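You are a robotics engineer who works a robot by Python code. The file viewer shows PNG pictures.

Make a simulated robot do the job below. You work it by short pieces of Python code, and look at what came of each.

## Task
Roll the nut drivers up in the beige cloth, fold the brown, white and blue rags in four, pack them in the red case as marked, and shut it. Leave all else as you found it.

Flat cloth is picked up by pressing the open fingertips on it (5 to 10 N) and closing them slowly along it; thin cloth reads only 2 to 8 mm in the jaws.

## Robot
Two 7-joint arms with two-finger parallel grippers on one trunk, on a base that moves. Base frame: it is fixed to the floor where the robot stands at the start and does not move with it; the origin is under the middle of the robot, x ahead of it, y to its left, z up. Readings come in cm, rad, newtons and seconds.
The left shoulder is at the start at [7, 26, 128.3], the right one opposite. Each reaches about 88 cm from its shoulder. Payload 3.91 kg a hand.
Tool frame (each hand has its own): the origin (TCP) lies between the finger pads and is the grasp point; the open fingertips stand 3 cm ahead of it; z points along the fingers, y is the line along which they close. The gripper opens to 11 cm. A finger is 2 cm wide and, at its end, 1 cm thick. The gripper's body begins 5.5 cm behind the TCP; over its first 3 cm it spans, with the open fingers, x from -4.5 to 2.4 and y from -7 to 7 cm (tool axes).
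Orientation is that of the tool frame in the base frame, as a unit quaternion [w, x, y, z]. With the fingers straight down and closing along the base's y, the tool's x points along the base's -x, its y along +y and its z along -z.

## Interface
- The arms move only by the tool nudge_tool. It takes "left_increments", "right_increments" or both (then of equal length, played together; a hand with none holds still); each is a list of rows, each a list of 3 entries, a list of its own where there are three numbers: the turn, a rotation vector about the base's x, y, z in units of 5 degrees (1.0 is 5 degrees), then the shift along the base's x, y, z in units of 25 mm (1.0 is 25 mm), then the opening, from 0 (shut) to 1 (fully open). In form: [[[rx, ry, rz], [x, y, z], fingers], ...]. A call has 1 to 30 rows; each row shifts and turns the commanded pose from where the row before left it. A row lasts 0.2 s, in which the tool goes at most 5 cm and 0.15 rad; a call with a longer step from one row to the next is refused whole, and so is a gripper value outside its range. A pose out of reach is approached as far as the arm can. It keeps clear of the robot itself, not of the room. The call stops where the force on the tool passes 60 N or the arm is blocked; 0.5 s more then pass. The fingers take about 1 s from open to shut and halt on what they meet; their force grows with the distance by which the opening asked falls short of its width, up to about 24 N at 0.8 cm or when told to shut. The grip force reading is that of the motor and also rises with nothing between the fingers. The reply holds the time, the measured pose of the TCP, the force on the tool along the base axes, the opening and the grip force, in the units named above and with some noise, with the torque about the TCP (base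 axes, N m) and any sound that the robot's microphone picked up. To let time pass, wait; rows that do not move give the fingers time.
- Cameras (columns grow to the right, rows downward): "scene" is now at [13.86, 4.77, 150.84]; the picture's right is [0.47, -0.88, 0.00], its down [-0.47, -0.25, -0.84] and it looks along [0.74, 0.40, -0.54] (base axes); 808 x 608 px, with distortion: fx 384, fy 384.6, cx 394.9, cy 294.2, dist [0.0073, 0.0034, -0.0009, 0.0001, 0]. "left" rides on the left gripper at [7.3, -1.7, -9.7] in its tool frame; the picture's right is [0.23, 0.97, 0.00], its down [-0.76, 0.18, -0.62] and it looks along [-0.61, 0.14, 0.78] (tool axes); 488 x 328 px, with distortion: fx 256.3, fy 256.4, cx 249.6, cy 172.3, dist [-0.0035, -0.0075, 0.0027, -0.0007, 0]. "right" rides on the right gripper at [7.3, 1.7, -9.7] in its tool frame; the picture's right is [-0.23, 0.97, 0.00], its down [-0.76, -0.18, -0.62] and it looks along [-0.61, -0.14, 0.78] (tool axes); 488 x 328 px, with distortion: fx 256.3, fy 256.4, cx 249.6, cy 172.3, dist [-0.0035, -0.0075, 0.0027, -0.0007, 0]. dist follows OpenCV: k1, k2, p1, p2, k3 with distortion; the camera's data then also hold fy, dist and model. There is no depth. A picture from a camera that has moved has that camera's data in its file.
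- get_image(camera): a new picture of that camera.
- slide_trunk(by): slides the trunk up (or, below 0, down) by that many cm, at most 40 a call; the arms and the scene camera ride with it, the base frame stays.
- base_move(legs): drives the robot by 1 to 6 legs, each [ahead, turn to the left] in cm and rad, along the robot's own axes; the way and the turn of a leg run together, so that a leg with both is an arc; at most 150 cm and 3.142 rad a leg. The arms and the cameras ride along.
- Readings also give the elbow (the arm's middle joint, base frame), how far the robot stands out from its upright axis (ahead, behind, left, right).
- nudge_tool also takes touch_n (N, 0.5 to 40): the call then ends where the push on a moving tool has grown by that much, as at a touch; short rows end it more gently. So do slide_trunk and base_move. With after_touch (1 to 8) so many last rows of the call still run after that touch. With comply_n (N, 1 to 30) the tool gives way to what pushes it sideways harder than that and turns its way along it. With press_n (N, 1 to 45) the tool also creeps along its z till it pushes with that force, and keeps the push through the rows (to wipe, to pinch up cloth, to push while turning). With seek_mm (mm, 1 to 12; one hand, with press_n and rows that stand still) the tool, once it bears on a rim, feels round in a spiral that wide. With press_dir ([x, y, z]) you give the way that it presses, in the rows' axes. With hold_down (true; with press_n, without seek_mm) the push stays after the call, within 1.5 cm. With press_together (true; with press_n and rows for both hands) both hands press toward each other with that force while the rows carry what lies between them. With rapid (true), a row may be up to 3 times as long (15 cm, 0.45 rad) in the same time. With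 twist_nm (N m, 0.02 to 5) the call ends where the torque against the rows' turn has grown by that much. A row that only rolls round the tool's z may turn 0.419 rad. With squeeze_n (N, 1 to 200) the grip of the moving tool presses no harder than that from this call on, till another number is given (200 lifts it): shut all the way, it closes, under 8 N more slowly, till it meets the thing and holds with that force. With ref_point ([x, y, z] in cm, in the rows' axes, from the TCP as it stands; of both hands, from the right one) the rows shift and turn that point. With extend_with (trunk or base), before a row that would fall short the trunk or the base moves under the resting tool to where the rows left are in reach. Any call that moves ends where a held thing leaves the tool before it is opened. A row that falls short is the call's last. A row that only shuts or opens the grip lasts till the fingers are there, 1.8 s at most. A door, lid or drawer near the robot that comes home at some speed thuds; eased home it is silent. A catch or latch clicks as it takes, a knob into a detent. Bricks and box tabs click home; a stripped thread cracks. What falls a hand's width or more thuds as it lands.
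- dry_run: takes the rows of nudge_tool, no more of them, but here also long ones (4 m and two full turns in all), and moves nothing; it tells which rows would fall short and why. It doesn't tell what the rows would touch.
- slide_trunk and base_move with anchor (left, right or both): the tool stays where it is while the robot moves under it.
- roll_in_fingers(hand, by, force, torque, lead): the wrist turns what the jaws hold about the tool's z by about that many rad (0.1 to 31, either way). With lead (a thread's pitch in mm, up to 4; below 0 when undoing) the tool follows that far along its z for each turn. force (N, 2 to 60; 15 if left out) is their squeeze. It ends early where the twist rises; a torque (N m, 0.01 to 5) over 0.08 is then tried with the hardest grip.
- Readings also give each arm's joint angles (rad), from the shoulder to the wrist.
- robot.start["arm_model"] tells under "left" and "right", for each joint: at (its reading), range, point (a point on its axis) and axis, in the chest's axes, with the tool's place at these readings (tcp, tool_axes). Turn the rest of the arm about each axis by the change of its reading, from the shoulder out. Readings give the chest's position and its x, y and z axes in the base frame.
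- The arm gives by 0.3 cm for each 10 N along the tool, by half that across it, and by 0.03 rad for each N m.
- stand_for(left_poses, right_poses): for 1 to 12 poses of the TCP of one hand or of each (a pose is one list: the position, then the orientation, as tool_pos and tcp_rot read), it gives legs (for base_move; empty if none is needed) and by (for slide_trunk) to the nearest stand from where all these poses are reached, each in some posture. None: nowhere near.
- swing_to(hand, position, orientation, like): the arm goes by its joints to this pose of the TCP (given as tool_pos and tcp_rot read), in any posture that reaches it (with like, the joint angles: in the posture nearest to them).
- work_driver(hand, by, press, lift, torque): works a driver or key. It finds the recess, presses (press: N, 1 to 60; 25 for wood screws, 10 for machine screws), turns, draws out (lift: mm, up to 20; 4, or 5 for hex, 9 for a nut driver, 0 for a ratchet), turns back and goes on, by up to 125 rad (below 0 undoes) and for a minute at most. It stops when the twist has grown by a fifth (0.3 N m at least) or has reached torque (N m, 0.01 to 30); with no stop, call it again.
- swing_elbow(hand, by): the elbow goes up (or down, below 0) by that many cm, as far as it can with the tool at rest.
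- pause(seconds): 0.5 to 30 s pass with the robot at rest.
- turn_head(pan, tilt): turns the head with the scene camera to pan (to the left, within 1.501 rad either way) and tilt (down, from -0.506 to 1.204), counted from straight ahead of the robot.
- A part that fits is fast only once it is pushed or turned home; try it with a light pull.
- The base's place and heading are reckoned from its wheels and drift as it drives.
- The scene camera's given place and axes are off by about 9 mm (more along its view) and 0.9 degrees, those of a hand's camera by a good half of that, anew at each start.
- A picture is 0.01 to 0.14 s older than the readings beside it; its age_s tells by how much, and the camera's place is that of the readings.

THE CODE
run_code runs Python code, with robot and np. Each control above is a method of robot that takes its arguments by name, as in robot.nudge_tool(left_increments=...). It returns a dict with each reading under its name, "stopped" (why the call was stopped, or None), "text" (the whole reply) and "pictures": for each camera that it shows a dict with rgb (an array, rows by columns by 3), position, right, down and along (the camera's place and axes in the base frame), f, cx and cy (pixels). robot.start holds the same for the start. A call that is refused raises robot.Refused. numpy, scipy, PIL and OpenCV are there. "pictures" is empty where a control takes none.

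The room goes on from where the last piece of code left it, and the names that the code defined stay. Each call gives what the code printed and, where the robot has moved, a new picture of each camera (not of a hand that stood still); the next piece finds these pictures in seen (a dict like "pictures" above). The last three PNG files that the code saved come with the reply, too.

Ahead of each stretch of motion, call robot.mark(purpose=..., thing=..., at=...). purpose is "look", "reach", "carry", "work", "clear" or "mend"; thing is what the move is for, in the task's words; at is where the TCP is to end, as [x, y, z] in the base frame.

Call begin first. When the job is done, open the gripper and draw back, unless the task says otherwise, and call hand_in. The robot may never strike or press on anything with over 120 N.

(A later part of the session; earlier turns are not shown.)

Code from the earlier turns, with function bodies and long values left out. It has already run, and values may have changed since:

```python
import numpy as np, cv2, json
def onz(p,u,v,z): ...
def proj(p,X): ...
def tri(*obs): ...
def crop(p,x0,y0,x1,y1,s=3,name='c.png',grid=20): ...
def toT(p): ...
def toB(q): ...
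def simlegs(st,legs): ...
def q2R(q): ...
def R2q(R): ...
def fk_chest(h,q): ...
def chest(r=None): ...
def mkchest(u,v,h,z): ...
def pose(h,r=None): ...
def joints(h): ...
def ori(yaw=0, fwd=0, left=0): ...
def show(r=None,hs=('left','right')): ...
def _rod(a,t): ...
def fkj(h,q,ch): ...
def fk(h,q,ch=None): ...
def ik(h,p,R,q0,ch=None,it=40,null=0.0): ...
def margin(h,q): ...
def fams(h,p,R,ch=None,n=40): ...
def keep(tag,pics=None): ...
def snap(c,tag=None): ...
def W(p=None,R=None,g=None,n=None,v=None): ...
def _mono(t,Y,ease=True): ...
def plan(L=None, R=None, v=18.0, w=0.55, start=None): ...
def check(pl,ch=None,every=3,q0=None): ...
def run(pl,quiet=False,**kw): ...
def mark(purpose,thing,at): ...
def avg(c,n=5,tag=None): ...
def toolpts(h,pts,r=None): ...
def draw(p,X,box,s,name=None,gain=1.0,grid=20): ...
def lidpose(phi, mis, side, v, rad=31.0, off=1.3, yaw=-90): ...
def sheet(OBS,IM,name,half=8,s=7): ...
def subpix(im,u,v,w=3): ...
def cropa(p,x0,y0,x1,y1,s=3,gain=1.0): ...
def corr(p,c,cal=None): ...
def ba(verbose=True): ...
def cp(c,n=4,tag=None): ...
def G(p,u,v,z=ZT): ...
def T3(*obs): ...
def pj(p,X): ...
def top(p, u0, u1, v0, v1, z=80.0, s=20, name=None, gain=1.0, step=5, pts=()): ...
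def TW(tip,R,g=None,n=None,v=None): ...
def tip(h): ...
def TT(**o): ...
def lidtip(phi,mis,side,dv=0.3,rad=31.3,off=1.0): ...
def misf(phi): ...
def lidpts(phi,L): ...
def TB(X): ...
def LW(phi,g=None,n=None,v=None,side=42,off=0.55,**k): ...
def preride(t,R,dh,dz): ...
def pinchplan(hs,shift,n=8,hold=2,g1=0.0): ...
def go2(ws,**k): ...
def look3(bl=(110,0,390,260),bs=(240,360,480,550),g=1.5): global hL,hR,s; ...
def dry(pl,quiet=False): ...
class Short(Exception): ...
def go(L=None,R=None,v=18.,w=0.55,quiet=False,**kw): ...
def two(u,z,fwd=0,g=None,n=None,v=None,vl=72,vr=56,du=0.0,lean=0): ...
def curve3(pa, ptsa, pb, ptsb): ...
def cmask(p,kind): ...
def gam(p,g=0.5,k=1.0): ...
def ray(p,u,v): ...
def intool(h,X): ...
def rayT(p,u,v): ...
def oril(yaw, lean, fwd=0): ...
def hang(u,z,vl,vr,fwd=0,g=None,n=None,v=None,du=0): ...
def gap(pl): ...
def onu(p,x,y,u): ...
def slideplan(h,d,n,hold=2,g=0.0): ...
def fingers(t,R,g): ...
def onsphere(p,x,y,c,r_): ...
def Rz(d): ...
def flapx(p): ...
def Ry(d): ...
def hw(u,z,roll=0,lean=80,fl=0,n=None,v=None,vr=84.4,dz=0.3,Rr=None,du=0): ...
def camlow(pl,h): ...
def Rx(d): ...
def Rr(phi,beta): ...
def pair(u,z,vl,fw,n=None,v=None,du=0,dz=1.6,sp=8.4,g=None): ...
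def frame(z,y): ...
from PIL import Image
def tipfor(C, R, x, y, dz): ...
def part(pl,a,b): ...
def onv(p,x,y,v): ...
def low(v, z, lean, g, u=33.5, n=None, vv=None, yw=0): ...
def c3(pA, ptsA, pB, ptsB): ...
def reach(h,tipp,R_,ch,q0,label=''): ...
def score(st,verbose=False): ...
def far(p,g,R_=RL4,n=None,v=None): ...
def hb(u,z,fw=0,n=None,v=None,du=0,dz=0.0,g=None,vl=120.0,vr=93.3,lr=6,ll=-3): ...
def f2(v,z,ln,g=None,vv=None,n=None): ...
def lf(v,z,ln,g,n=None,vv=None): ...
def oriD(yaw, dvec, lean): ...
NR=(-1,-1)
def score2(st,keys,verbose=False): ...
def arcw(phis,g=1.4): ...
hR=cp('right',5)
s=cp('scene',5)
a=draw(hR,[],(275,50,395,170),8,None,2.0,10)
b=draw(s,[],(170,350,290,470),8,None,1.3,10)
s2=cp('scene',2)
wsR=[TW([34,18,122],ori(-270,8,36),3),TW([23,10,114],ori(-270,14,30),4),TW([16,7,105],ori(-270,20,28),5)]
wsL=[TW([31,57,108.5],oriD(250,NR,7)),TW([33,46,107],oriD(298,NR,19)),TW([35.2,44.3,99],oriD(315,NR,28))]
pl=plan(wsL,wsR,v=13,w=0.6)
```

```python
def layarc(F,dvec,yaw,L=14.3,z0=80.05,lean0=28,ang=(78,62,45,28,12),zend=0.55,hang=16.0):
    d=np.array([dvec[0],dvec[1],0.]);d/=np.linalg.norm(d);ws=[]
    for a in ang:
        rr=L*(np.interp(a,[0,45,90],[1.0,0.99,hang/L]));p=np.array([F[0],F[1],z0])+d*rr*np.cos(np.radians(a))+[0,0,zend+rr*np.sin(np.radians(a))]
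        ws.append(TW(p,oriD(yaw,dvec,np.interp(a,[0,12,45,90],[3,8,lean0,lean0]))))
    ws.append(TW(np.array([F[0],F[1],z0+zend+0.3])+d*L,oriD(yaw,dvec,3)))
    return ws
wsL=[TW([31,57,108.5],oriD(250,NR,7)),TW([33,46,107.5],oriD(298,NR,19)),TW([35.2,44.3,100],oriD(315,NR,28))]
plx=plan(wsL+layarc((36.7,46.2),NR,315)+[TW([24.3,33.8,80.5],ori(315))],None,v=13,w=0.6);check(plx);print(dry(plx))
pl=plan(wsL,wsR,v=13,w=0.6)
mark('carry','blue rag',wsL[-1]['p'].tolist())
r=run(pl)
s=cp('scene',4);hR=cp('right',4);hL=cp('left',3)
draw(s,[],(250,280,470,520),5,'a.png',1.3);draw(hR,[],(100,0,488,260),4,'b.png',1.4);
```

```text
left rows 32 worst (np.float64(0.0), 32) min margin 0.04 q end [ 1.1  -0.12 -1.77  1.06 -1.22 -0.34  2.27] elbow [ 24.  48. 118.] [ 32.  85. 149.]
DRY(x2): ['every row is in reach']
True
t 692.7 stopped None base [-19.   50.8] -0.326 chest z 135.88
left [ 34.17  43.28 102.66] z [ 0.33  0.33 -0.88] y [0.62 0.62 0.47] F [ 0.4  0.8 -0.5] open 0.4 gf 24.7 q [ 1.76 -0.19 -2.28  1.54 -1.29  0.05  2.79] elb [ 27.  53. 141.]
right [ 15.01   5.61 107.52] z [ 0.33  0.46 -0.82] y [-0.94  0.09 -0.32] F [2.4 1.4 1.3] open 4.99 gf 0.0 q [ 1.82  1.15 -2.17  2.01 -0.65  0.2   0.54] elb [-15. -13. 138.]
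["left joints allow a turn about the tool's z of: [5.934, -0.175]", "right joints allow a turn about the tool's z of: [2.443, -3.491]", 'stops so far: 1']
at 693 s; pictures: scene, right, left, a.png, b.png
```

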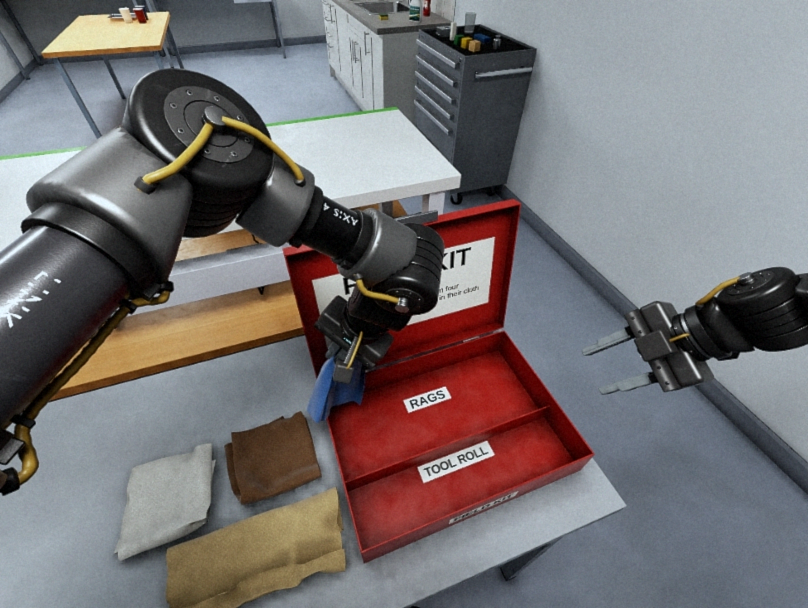

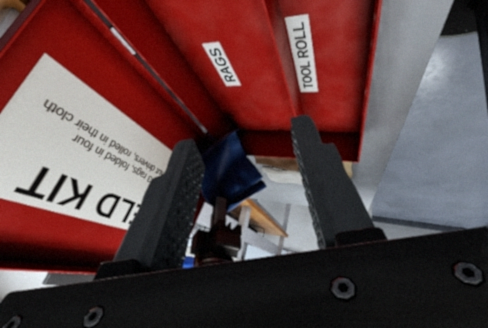

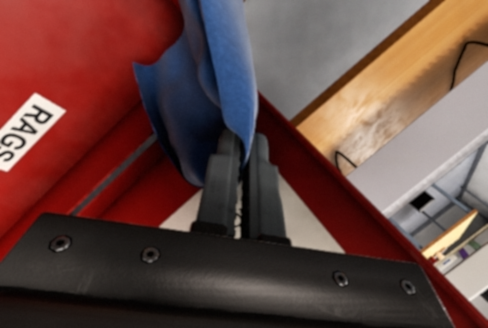

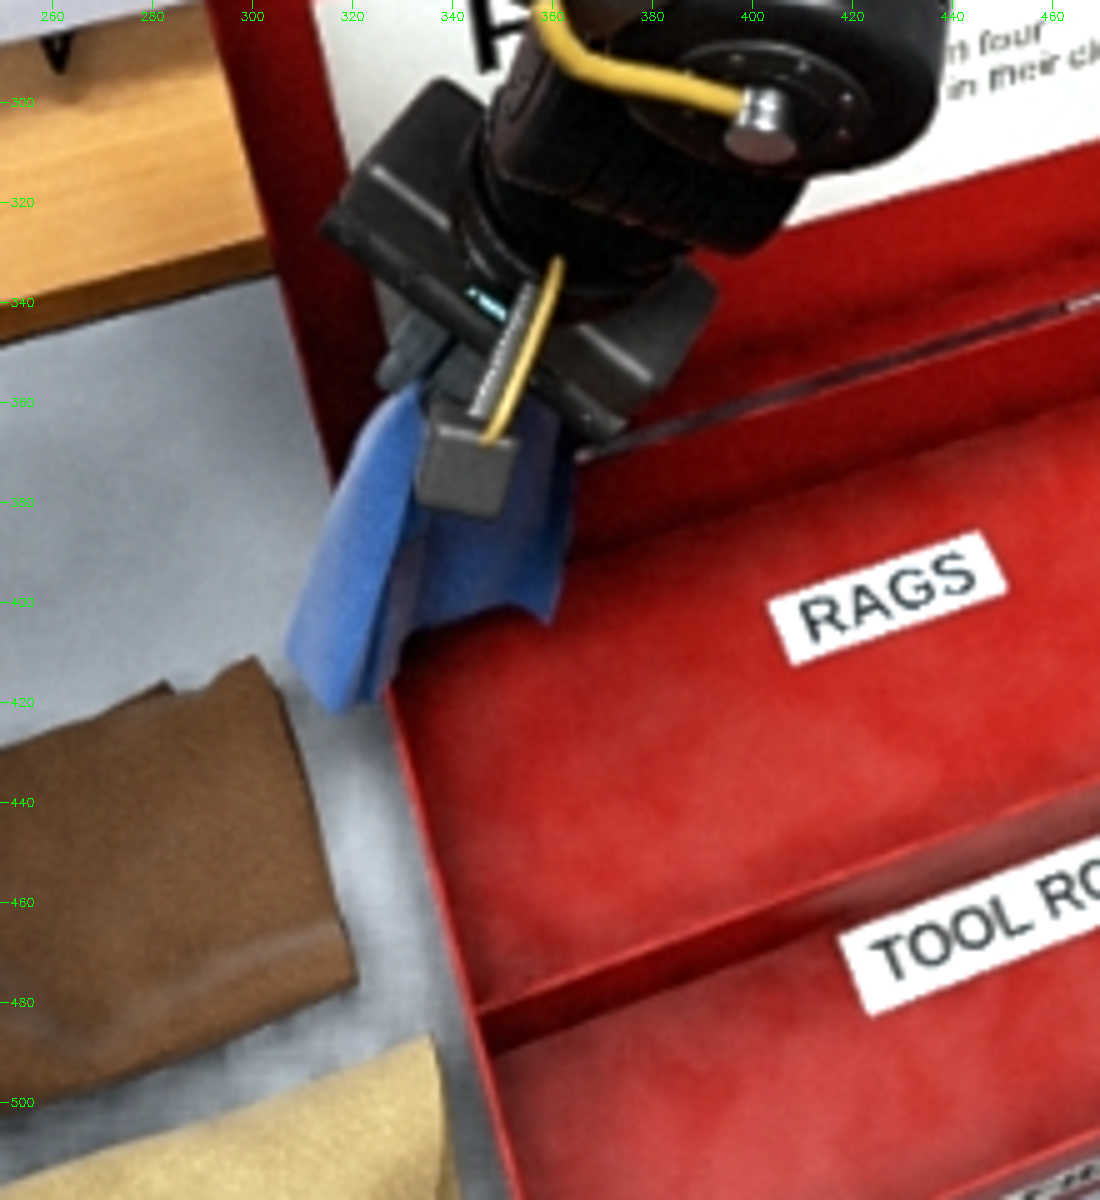

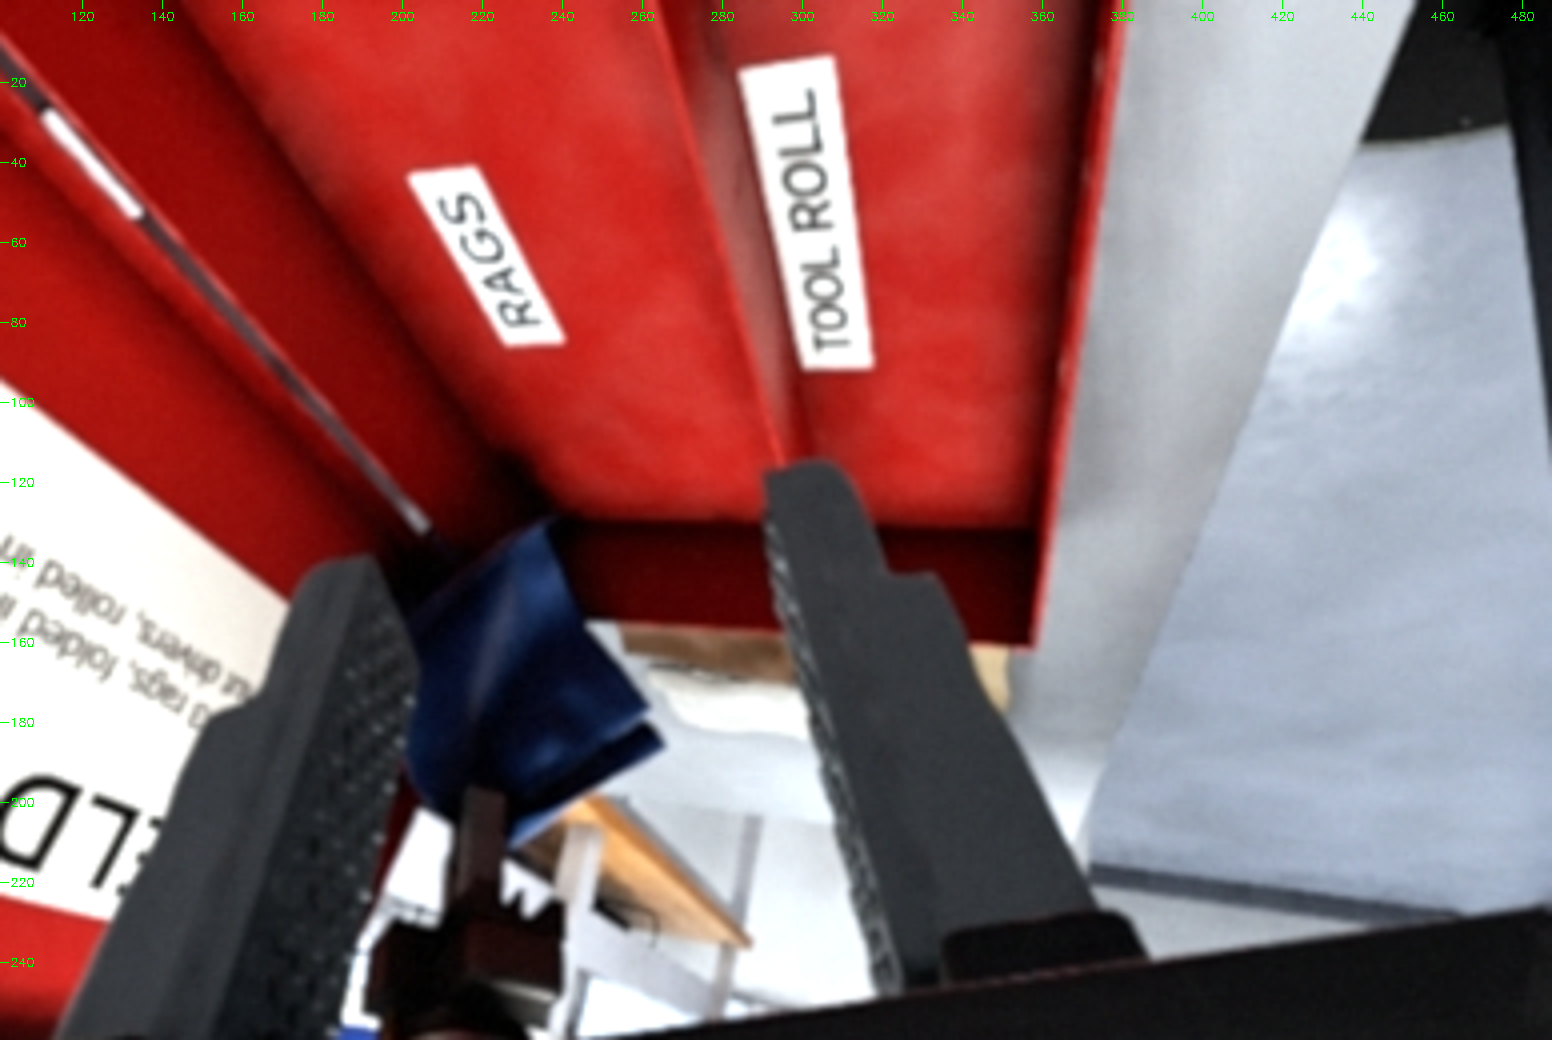

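```python
print('free',T3((s,360,404.5),(hR,236.5,129.5),(hL,134,62)))
print('wing',T3((s,316,422),(hR,265.5,186)),T3((s,324,420),(hR,261.5,177)))
draw(hL,[],(100,0,340,220),5,'a.png',1.6);
```

```text
free (array([33.36, 41.01, 84.5 ]), [0.21, 0.23, 0.05])
wing (array([27.15, 49.64, 94.02]), [0.01, 0.01]) (array([28.03, 48.32, 92.39]), [0.08, 0.08])
at 693 s; pictures: a.png
```

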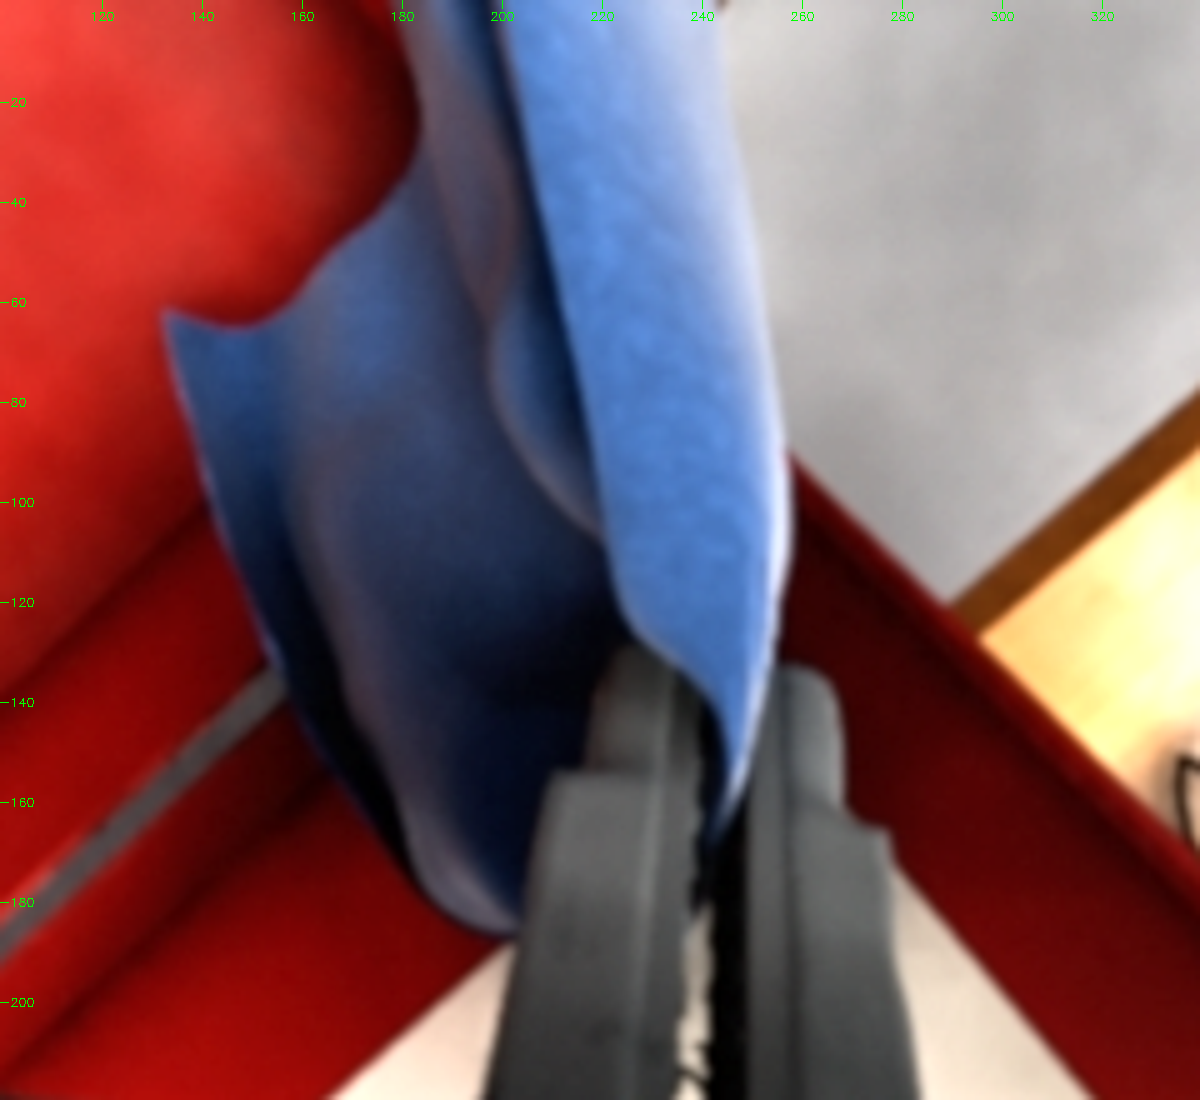

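```python
def dv(psi): return (-np.cos(np.radians(psi)),np.sin(np.radians(psi)))
def hp(F,psi,dist,z,lean,yaw0=270,n=None,v=None,g=None):
    d=np.array(dv(psi));return TW([F[0]+d[0]*dist,F[1]+d[1]*dist,z],oriD(yaw0-psi,d,lean),g,n,v)
Fb=(36.8,32.3)
wsL=[TW([35.0,38.5,100],oriD(283,dv(-13),29)),hp(Fb,18,-1.5,98.5,30)]
rest=[hp(Fb,20,-1.2,95.4,30),hp(Fb,26,4.8,95.1,30),hp(Fb,37,8.3,93.2,29),hp(Fb,42,11.2,90.6,26),hp(Fb,45,13.4,87,18),hp(Fb,45,14.4,83.5,9),hp(Fb,45,14.6,81,3)]
plx=plan(wsL+rest,None,v=10,w=0.6);check(plx);print(dry(plx))
mark('carry','blue rag',wsL[-1]['p'].tolist())
go(wsL,None,v=9,w=0.55)
s=cp('scene',4);hR=cp('right',4);hL=cp('left',3)
a=draw(s,[],(310,290,470,450),6,None,1.3);b=draw(hR,[],(130,60,290,220),6,None,1.8);Image.fromarray(np.hstack([a,b])).save('a.png');draw(hL,[],(80,0,400,220),4,'b.png',1.5);
```

```text
left rows 27 worst (np.float64(0.0), 27) min margin 0.11 q end [ 1.16  0.15 -1.86  1.44 -1.13 -0.4   0.8 ] elbow [ 28.  53. 120.] [ 32.  69. 140.]
DRY(x1): ['every row is in reach']
True
t 696.4 stopped None base [-19.   50.8] -0.326 chest z 135.98
left [ 36.81  32.2  101.12] z [ 0.48 -0.15 -0.87] y [ 0.83 -0.26  0.5 ] F [ 0.5  0.6 -0.6] open 0.4 gf 24.1 q [ 1.68 -0.12 -2.19  1.49 -0.99 -0.37  1.65] elb [ 29.  55. 138.]
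["left joints allow a turn about the tool's z of: [4.887, -1.571]", 'stops so far: 1']
at 696 s; pictures: scene, left, a.png, b.png
```

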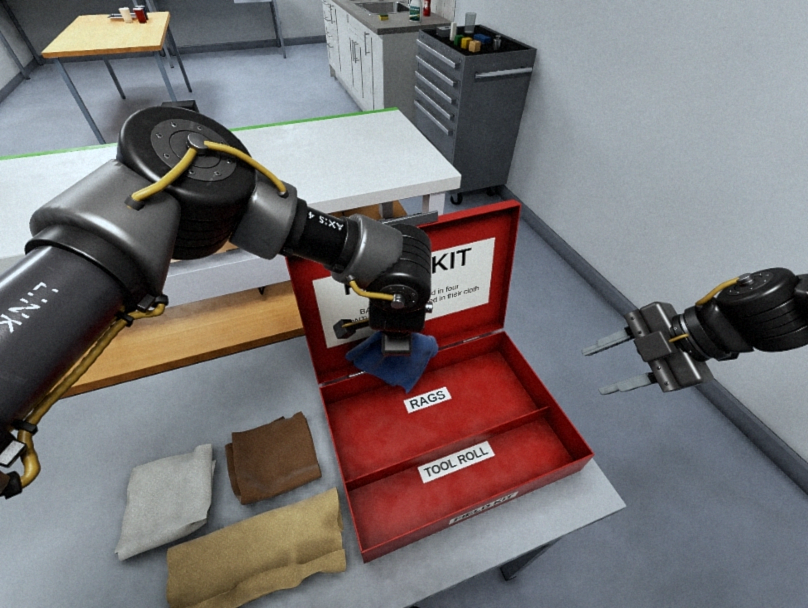

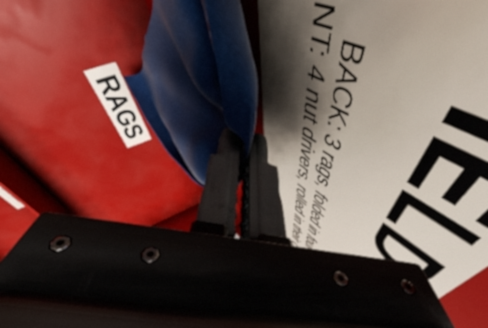

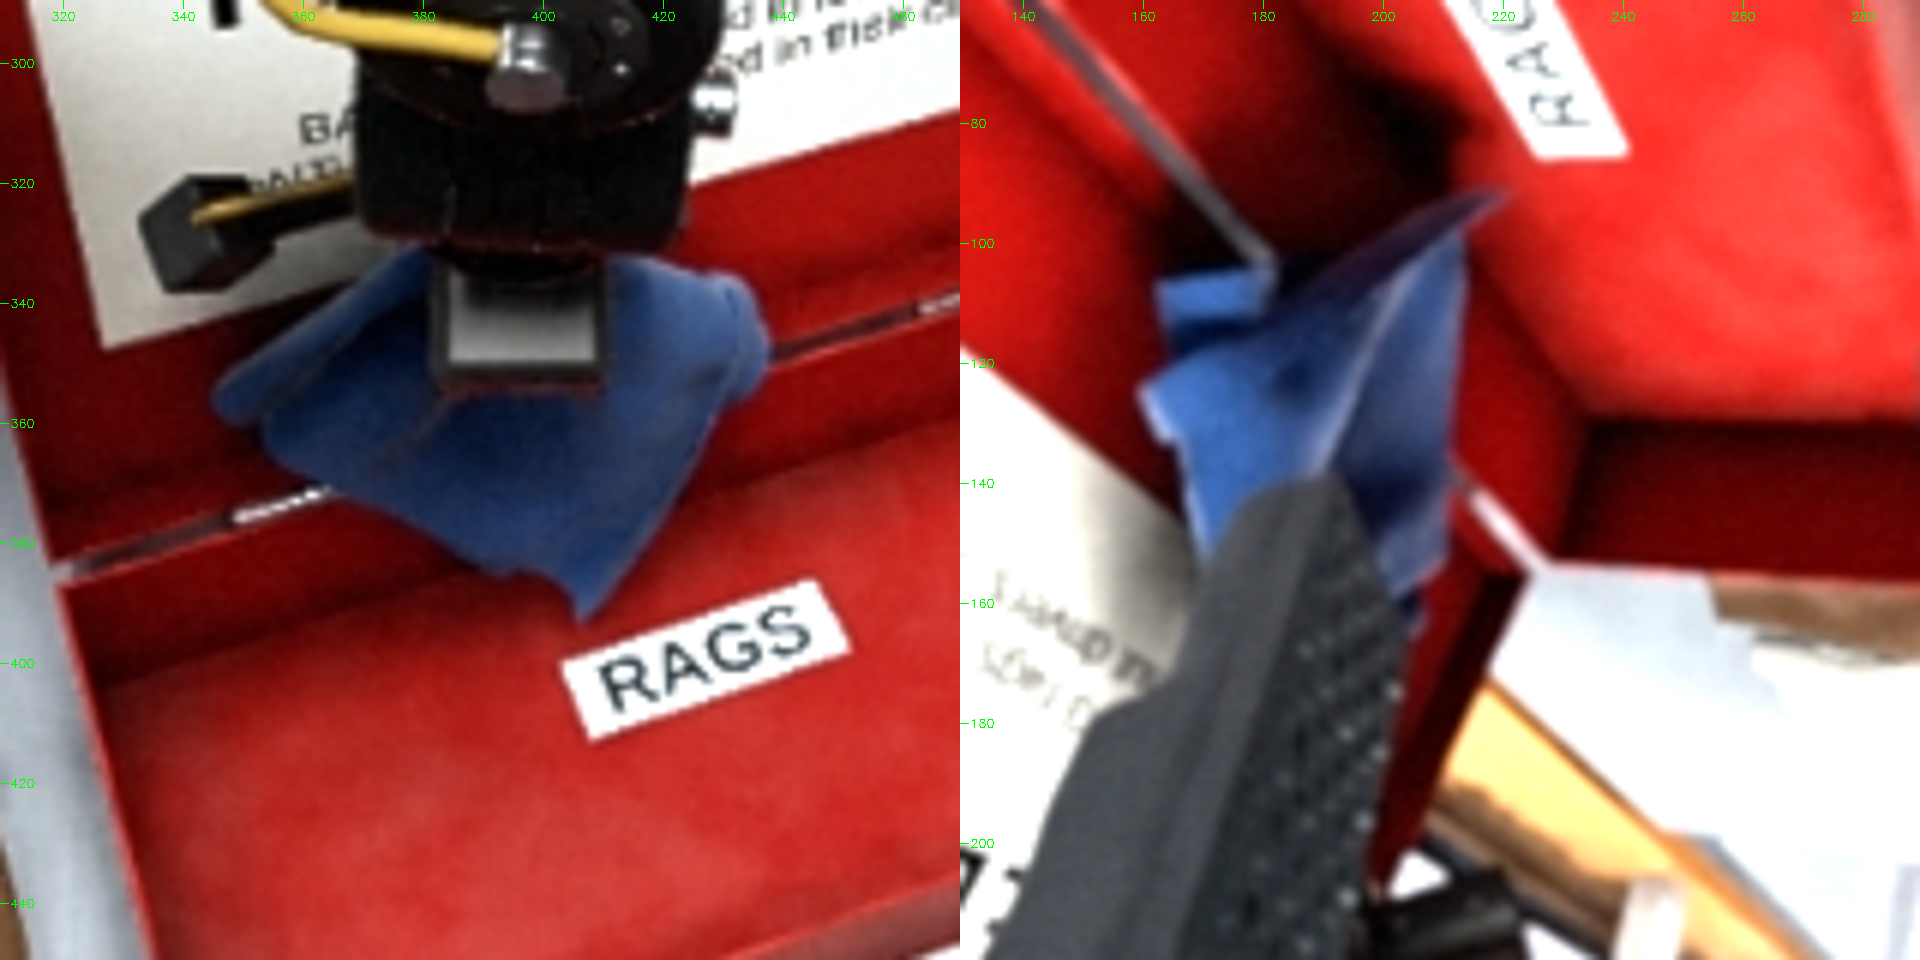

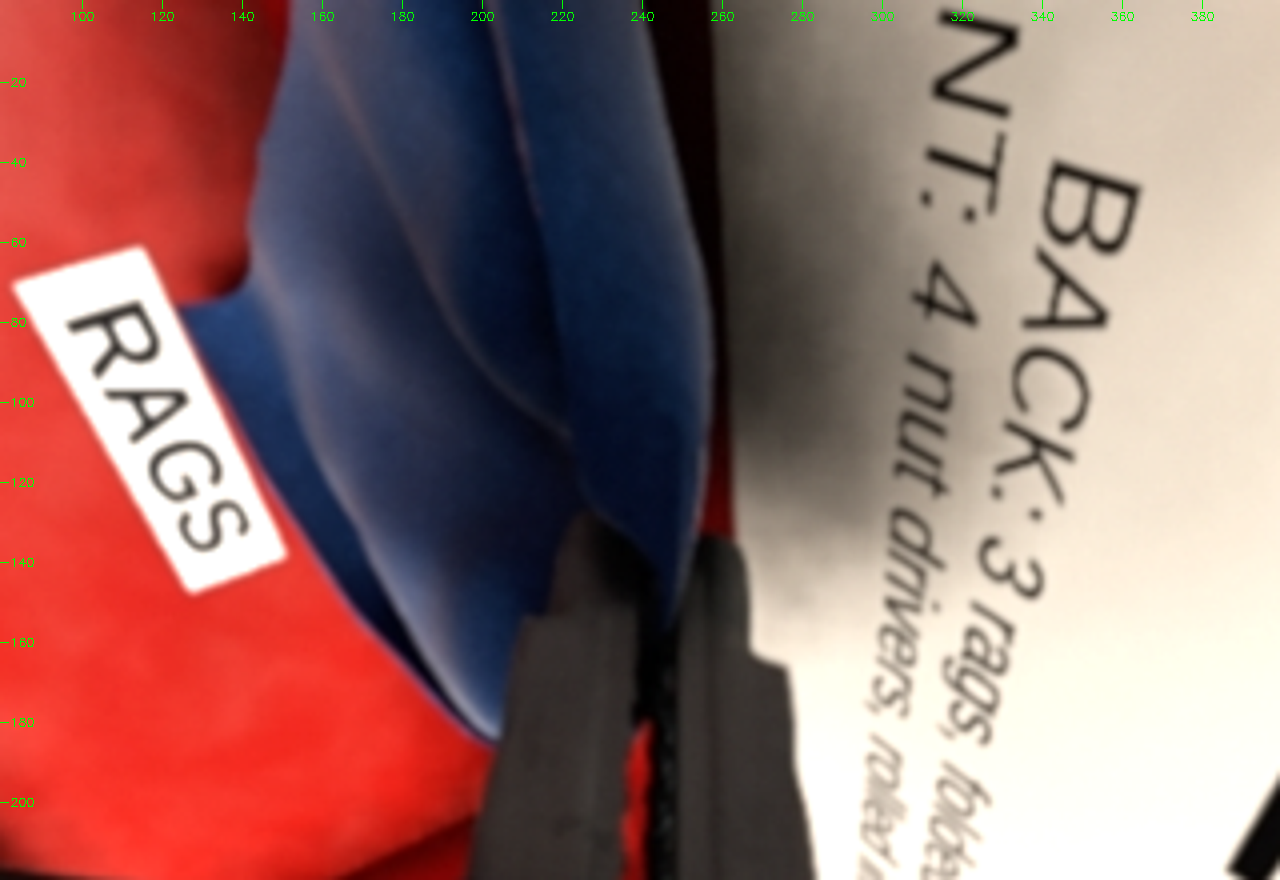

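```python
print('free',T3((s,406.5,393.5),(hR,221.5,91.5),(hL,124,76.5)))
print('2nd',T3((s,393,385.5),(hR,213,98),(hL,141.5,65)))
print('spine wing',T3((s,437.5,349),(hR,162,107)),T3((s,434,339),(hR,159,125)))
print(tip('left'))
```

```text
free (array([33.62, 30.77, 82.54]), [0.04, 0.14, 0.16])
2nd (array([35.78, 32.27, 83.19]), [0.81, 0.26, 0.7])
spine wing (array([37.18, 22.88, 91.4 ]), [0.63, 0.63]) (array([37.57, 23.72, 94.17]), [0.37, 0.37])
[38.23688235 31.75637874 98.51856644]
at 696 s; pictures: none, as the robot has not moved
```

```python
Fb=(37.2,32.3)
wsL=[TW([30.5,33,100],ori(215,12,0)),TW([29.8,33.5,100],ori(130,8,0)),hp(Fb,30,3.6,98.3,16,yaw0=90)]
rest=[hp(Fb,32,4.4,95.6,18,90),hp(Fb,36,7.2,94.5,22,90),hp(Fb,42,11.5,90.8,26,90),hp(Fb,45,14,87,22,90),hp(Fb,45,15.3,83.5,16,90),hp(Fb,45,16,82,14,90)]
plx=plan(wsL+rest,None,v=10,w=0.65);check(plx);print(dry(plx))
mark('mend','blue rag',wsL[-1]['p'].tolist())
go(wsL,None,v=10,w=0.68)
s=cp('scene',4);hR=cp('right',4);hL=cp('left',3)
a=draw(s,[],(310,300,470,460),6,None,1.3);b=draw(hR,[],(150,60,310,220),6,None,1.8);Image.fromarray(np.hstack([a,b])).save('a.png');draw(hL,[],(80,0,400,220),4,'b.png',1.5);
```

```text
left rows 41 worst (np.float64(0.0), 41) min margin 0.25 q end [ 1.16  0.26 -1.92  1.68 -0.97 -0.64 -2.29] elbow [ 29.  54. 120.] [ 32.  70. 139.]
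DRY(x2): ['every row is in reach']
True
t 702.1 stopped None base [-19.   50.8] -0.326 chest z 135.81
left [ 33.35  34.48 101.18] z [ 0.24 -0.13 -0.96] y [-0.83  0.48 -0.27] F [ 0.2  0.  -0.4] open 0.37 gf 24.3 q [ 1.74 -0.05 -2.2   1.58 -0.89 -0.11 -1.71] elb [ 30.  57. 140.]
["left joints allow a turn about the tool's z of: [1.396, -4.887]", 'stops so far: 1']
at 703 s; pictures: scene, left, a.png, b.png
```

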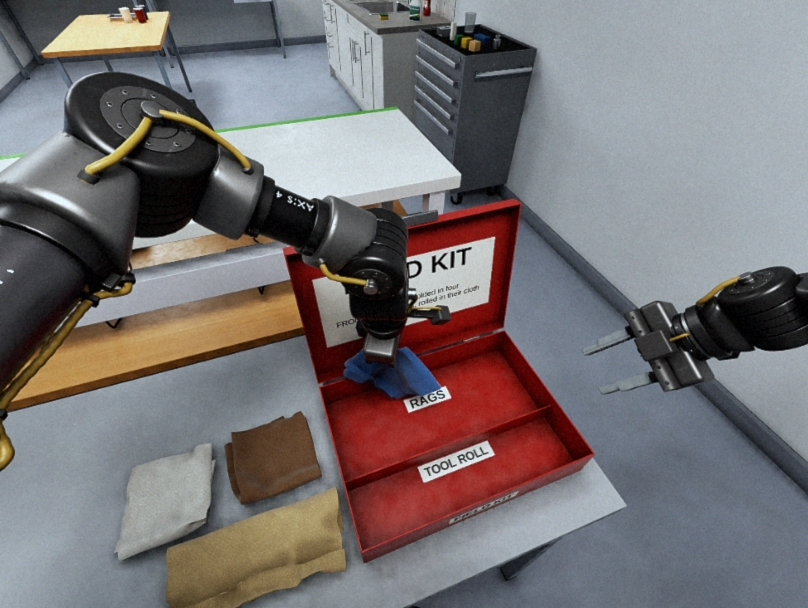

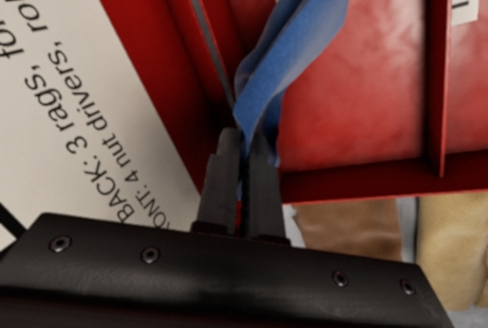

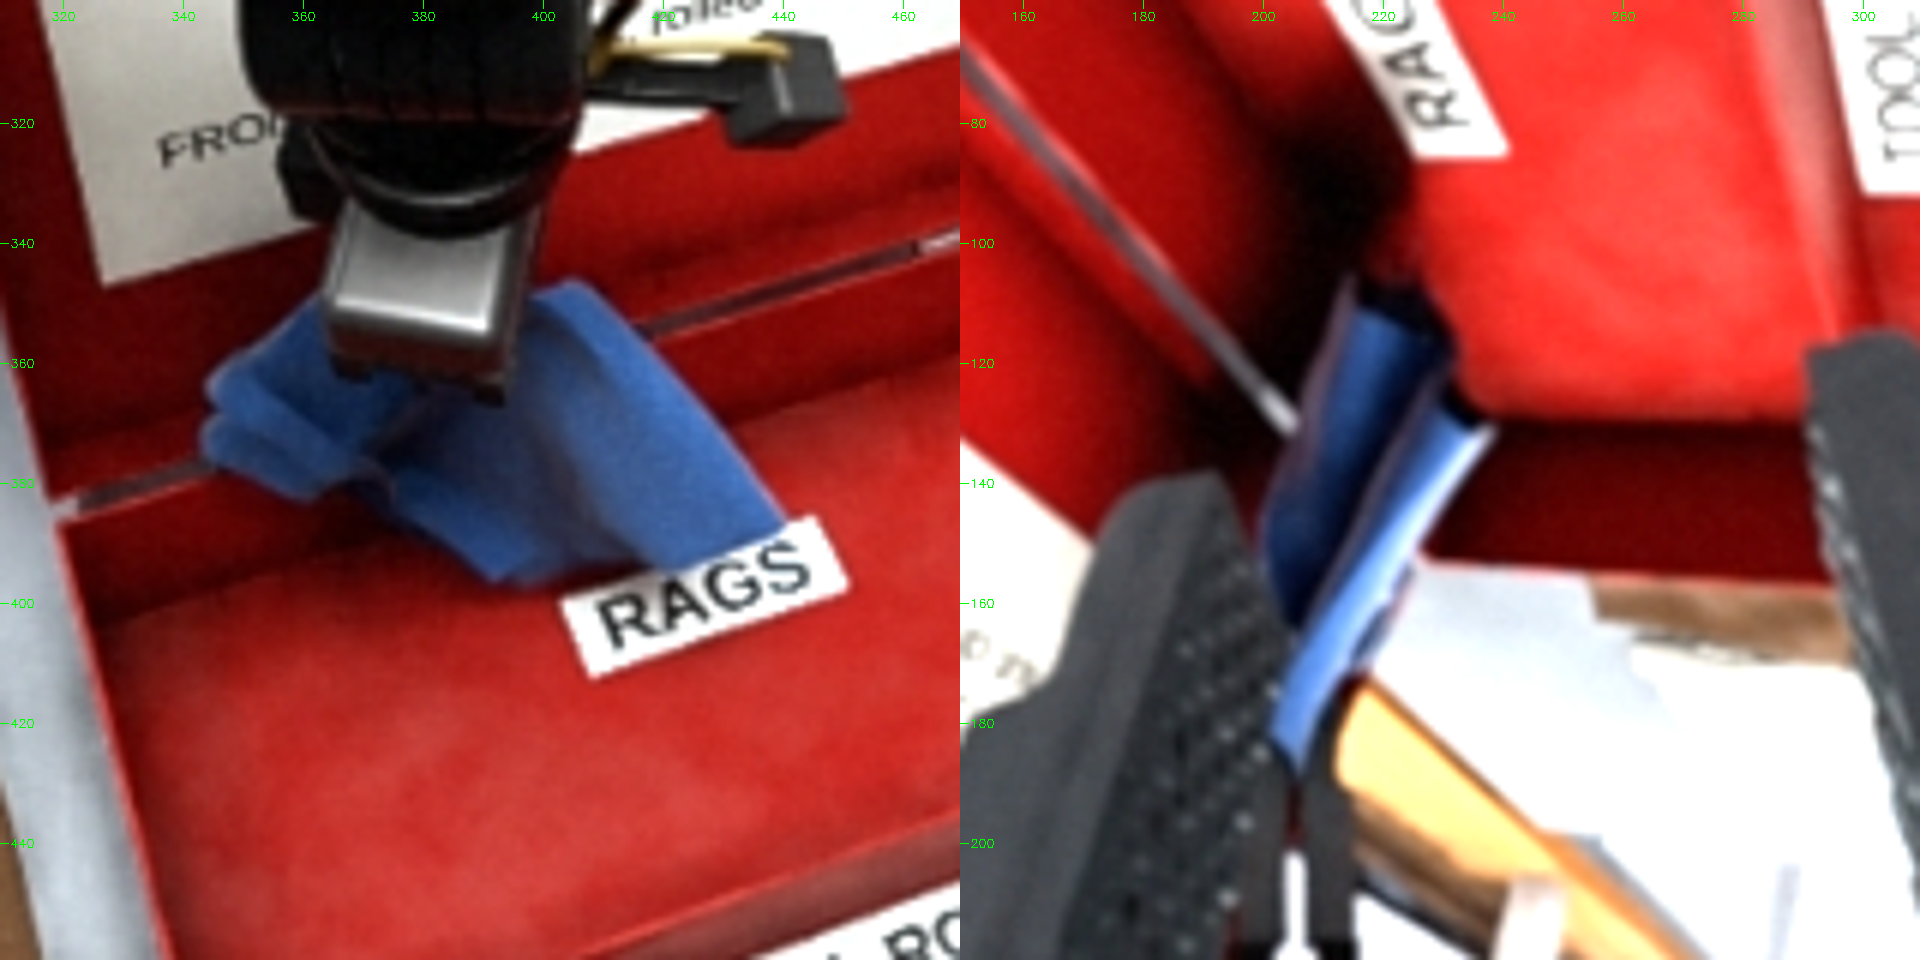

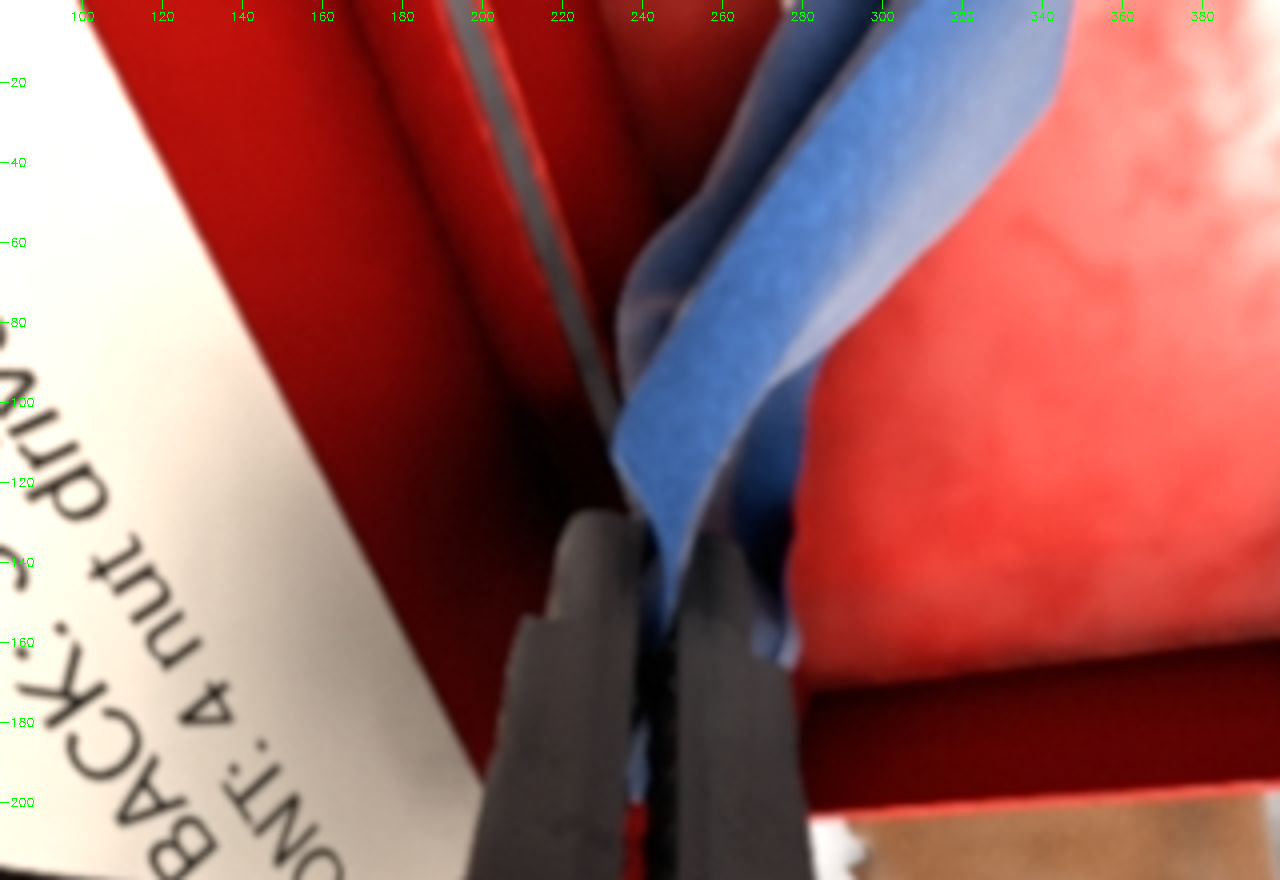

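```python
for a_ in [(392,396.5),(398,397.5),(412,394)]:
    for b_ in [(215,105),(225,107),(231,116)]: print(a_,b_,T3((s,*a_),(hR,*b_)))
print('wing',T3((s,440.5,386.5),(hR,239,130.5)))
print([G(s,392,396.5,z_) for z_ in (82,83,84,85)],tip('left'))
a=draw(s,[],(335,340,450,410),12,'a.png',1.8,10);b=draw(hR,[],(190,90,250,170),12,'b.png',3.5,10)
```

```text
(392, 396.5) (215, 105) (array([34.82, 33.74, 83.03]), [1.14, 1.14])
(392, 396.5) (225, 107) (array([33.56, 34.09, 83.55]), [0.26, 0.26])
(392, 396.5) (231, 116) (array([32.23, 34.48, 85.45]), [0.01, 0.01])
(398, 397.5) (215, 105) (array([33.99, 32.7 , 83.74]), [1.29, 1.29])
(398, 397.5) (225, 107) (array([32.78, 33.06, 84.22]), [0.44, 0.44])
(398, 397.5) (231, 116) (array([31.51, 33.47, 86.04]), [0.16, 0.16])
(412, 394) (215, 105) (array([32.55, 30.15, 85.65]), [1.05, 1.05])
(412, 394) (225, 107) (array([31.44, 30.51, 86.08]), [0.26, 0.26])
(412, 394) (231, 116) (array([30.27, 30.96, 87.75]), [0.01, 0.01])
wing (array([26.56, 26.85, 93.19]), [0.53, 0.53])
[array([34.11, 33.89, 82.  ]), array([33.57, 34.06, 83.  ]), array([33.02, 34.23, 84.  ]), array([32.48, 34.4 , 85.  ])] [34.05510132 34.08013697 98.29189176]
at 703 s; pictures: a.png, b.png
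```

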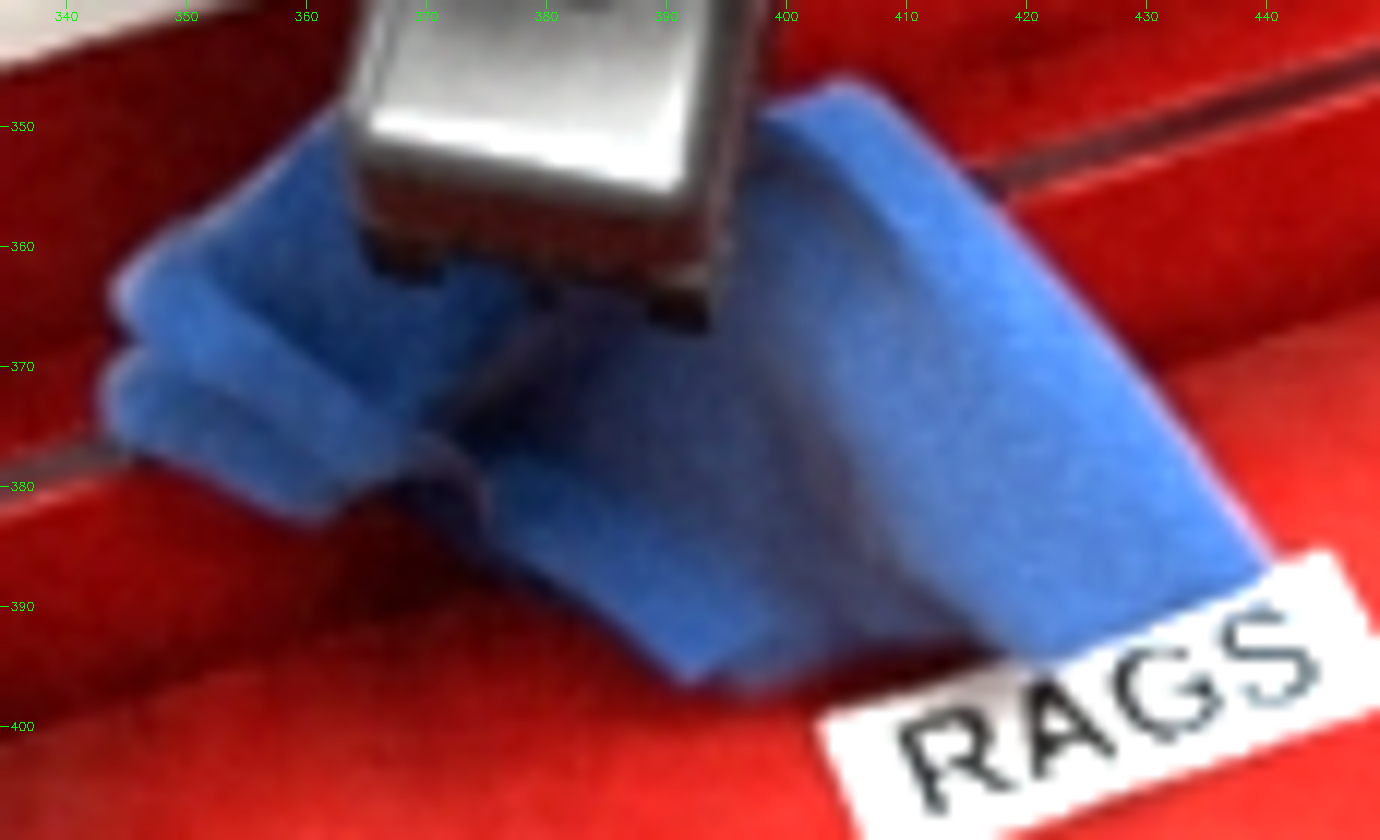

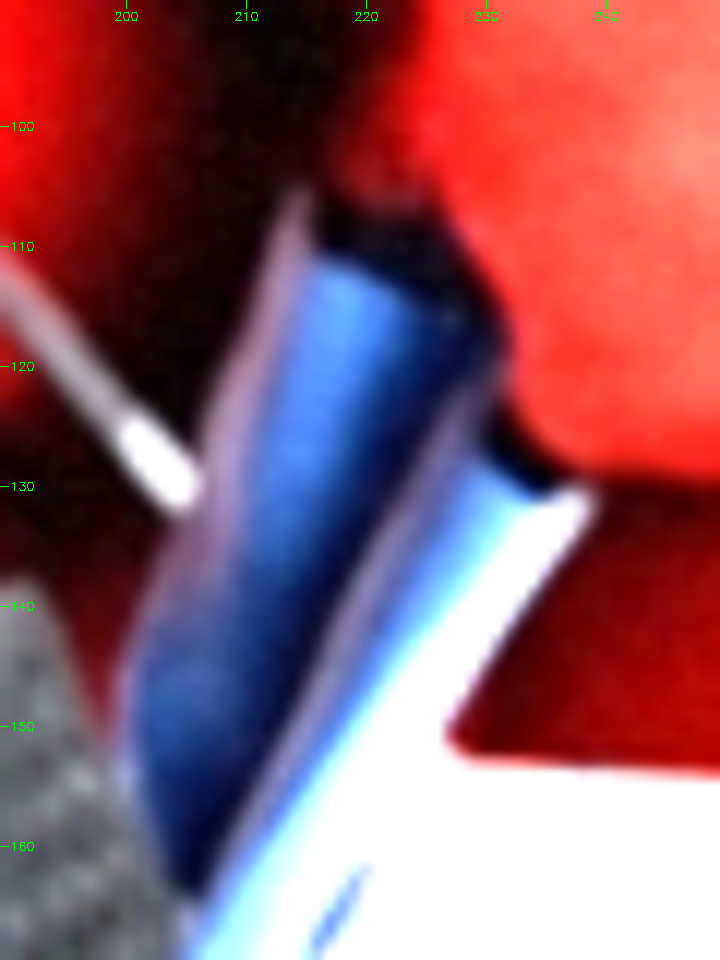

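```python
Fb=(36.2,32.2)
ws=[hp(Fb,30,0.2,96.0,20,90),hp(Fb,33,1.6,95.0,21,90),hp(Fb,37,5.2,94.4,23,90),hp(Fb,41,8.8,92.5,25,90),hp(Fb,44,11.8,89.8,26,90)]
mark('carry','blue rag',hp(Fb,45,15.6,81.8,14,90)['p'].tolist())
go(ws,None,v=8,w=0.6)
s=cp('scene',4);hR=cp('right',4);hL=cp('left',3)
a=draw(s,[],(310,340,470,500),6,None,1.4);b=draw(hR,[],(170,50,330,210),6,None,1.8);Image.fromarray(np.hstack([a,b])).save('a.png');draw(hL,[],(80,0,400,220),4,'b.png',1.5);
```

```text
t 706.5 stopped None base [-19.   50.8] -0.326 chest z 135.88
left [26.78 41.41 92.53] z [ 0.32 -0.31 -0.9 ] y [-0.65  0.62 -0.44] F [ 0.2  0.1 -0.6] open 0.37 gf 24.1 q [ 1.46  0.16 -2.2   1.91 -0.8  -0.73 -1.99] elb [ 32.  65. 130.]
["left joints allow a turn about the tool's z of: [1.222, -5.411]", 'stops so far: 1']
at 707 s; pictures: scene, left, a.png, b.png
```

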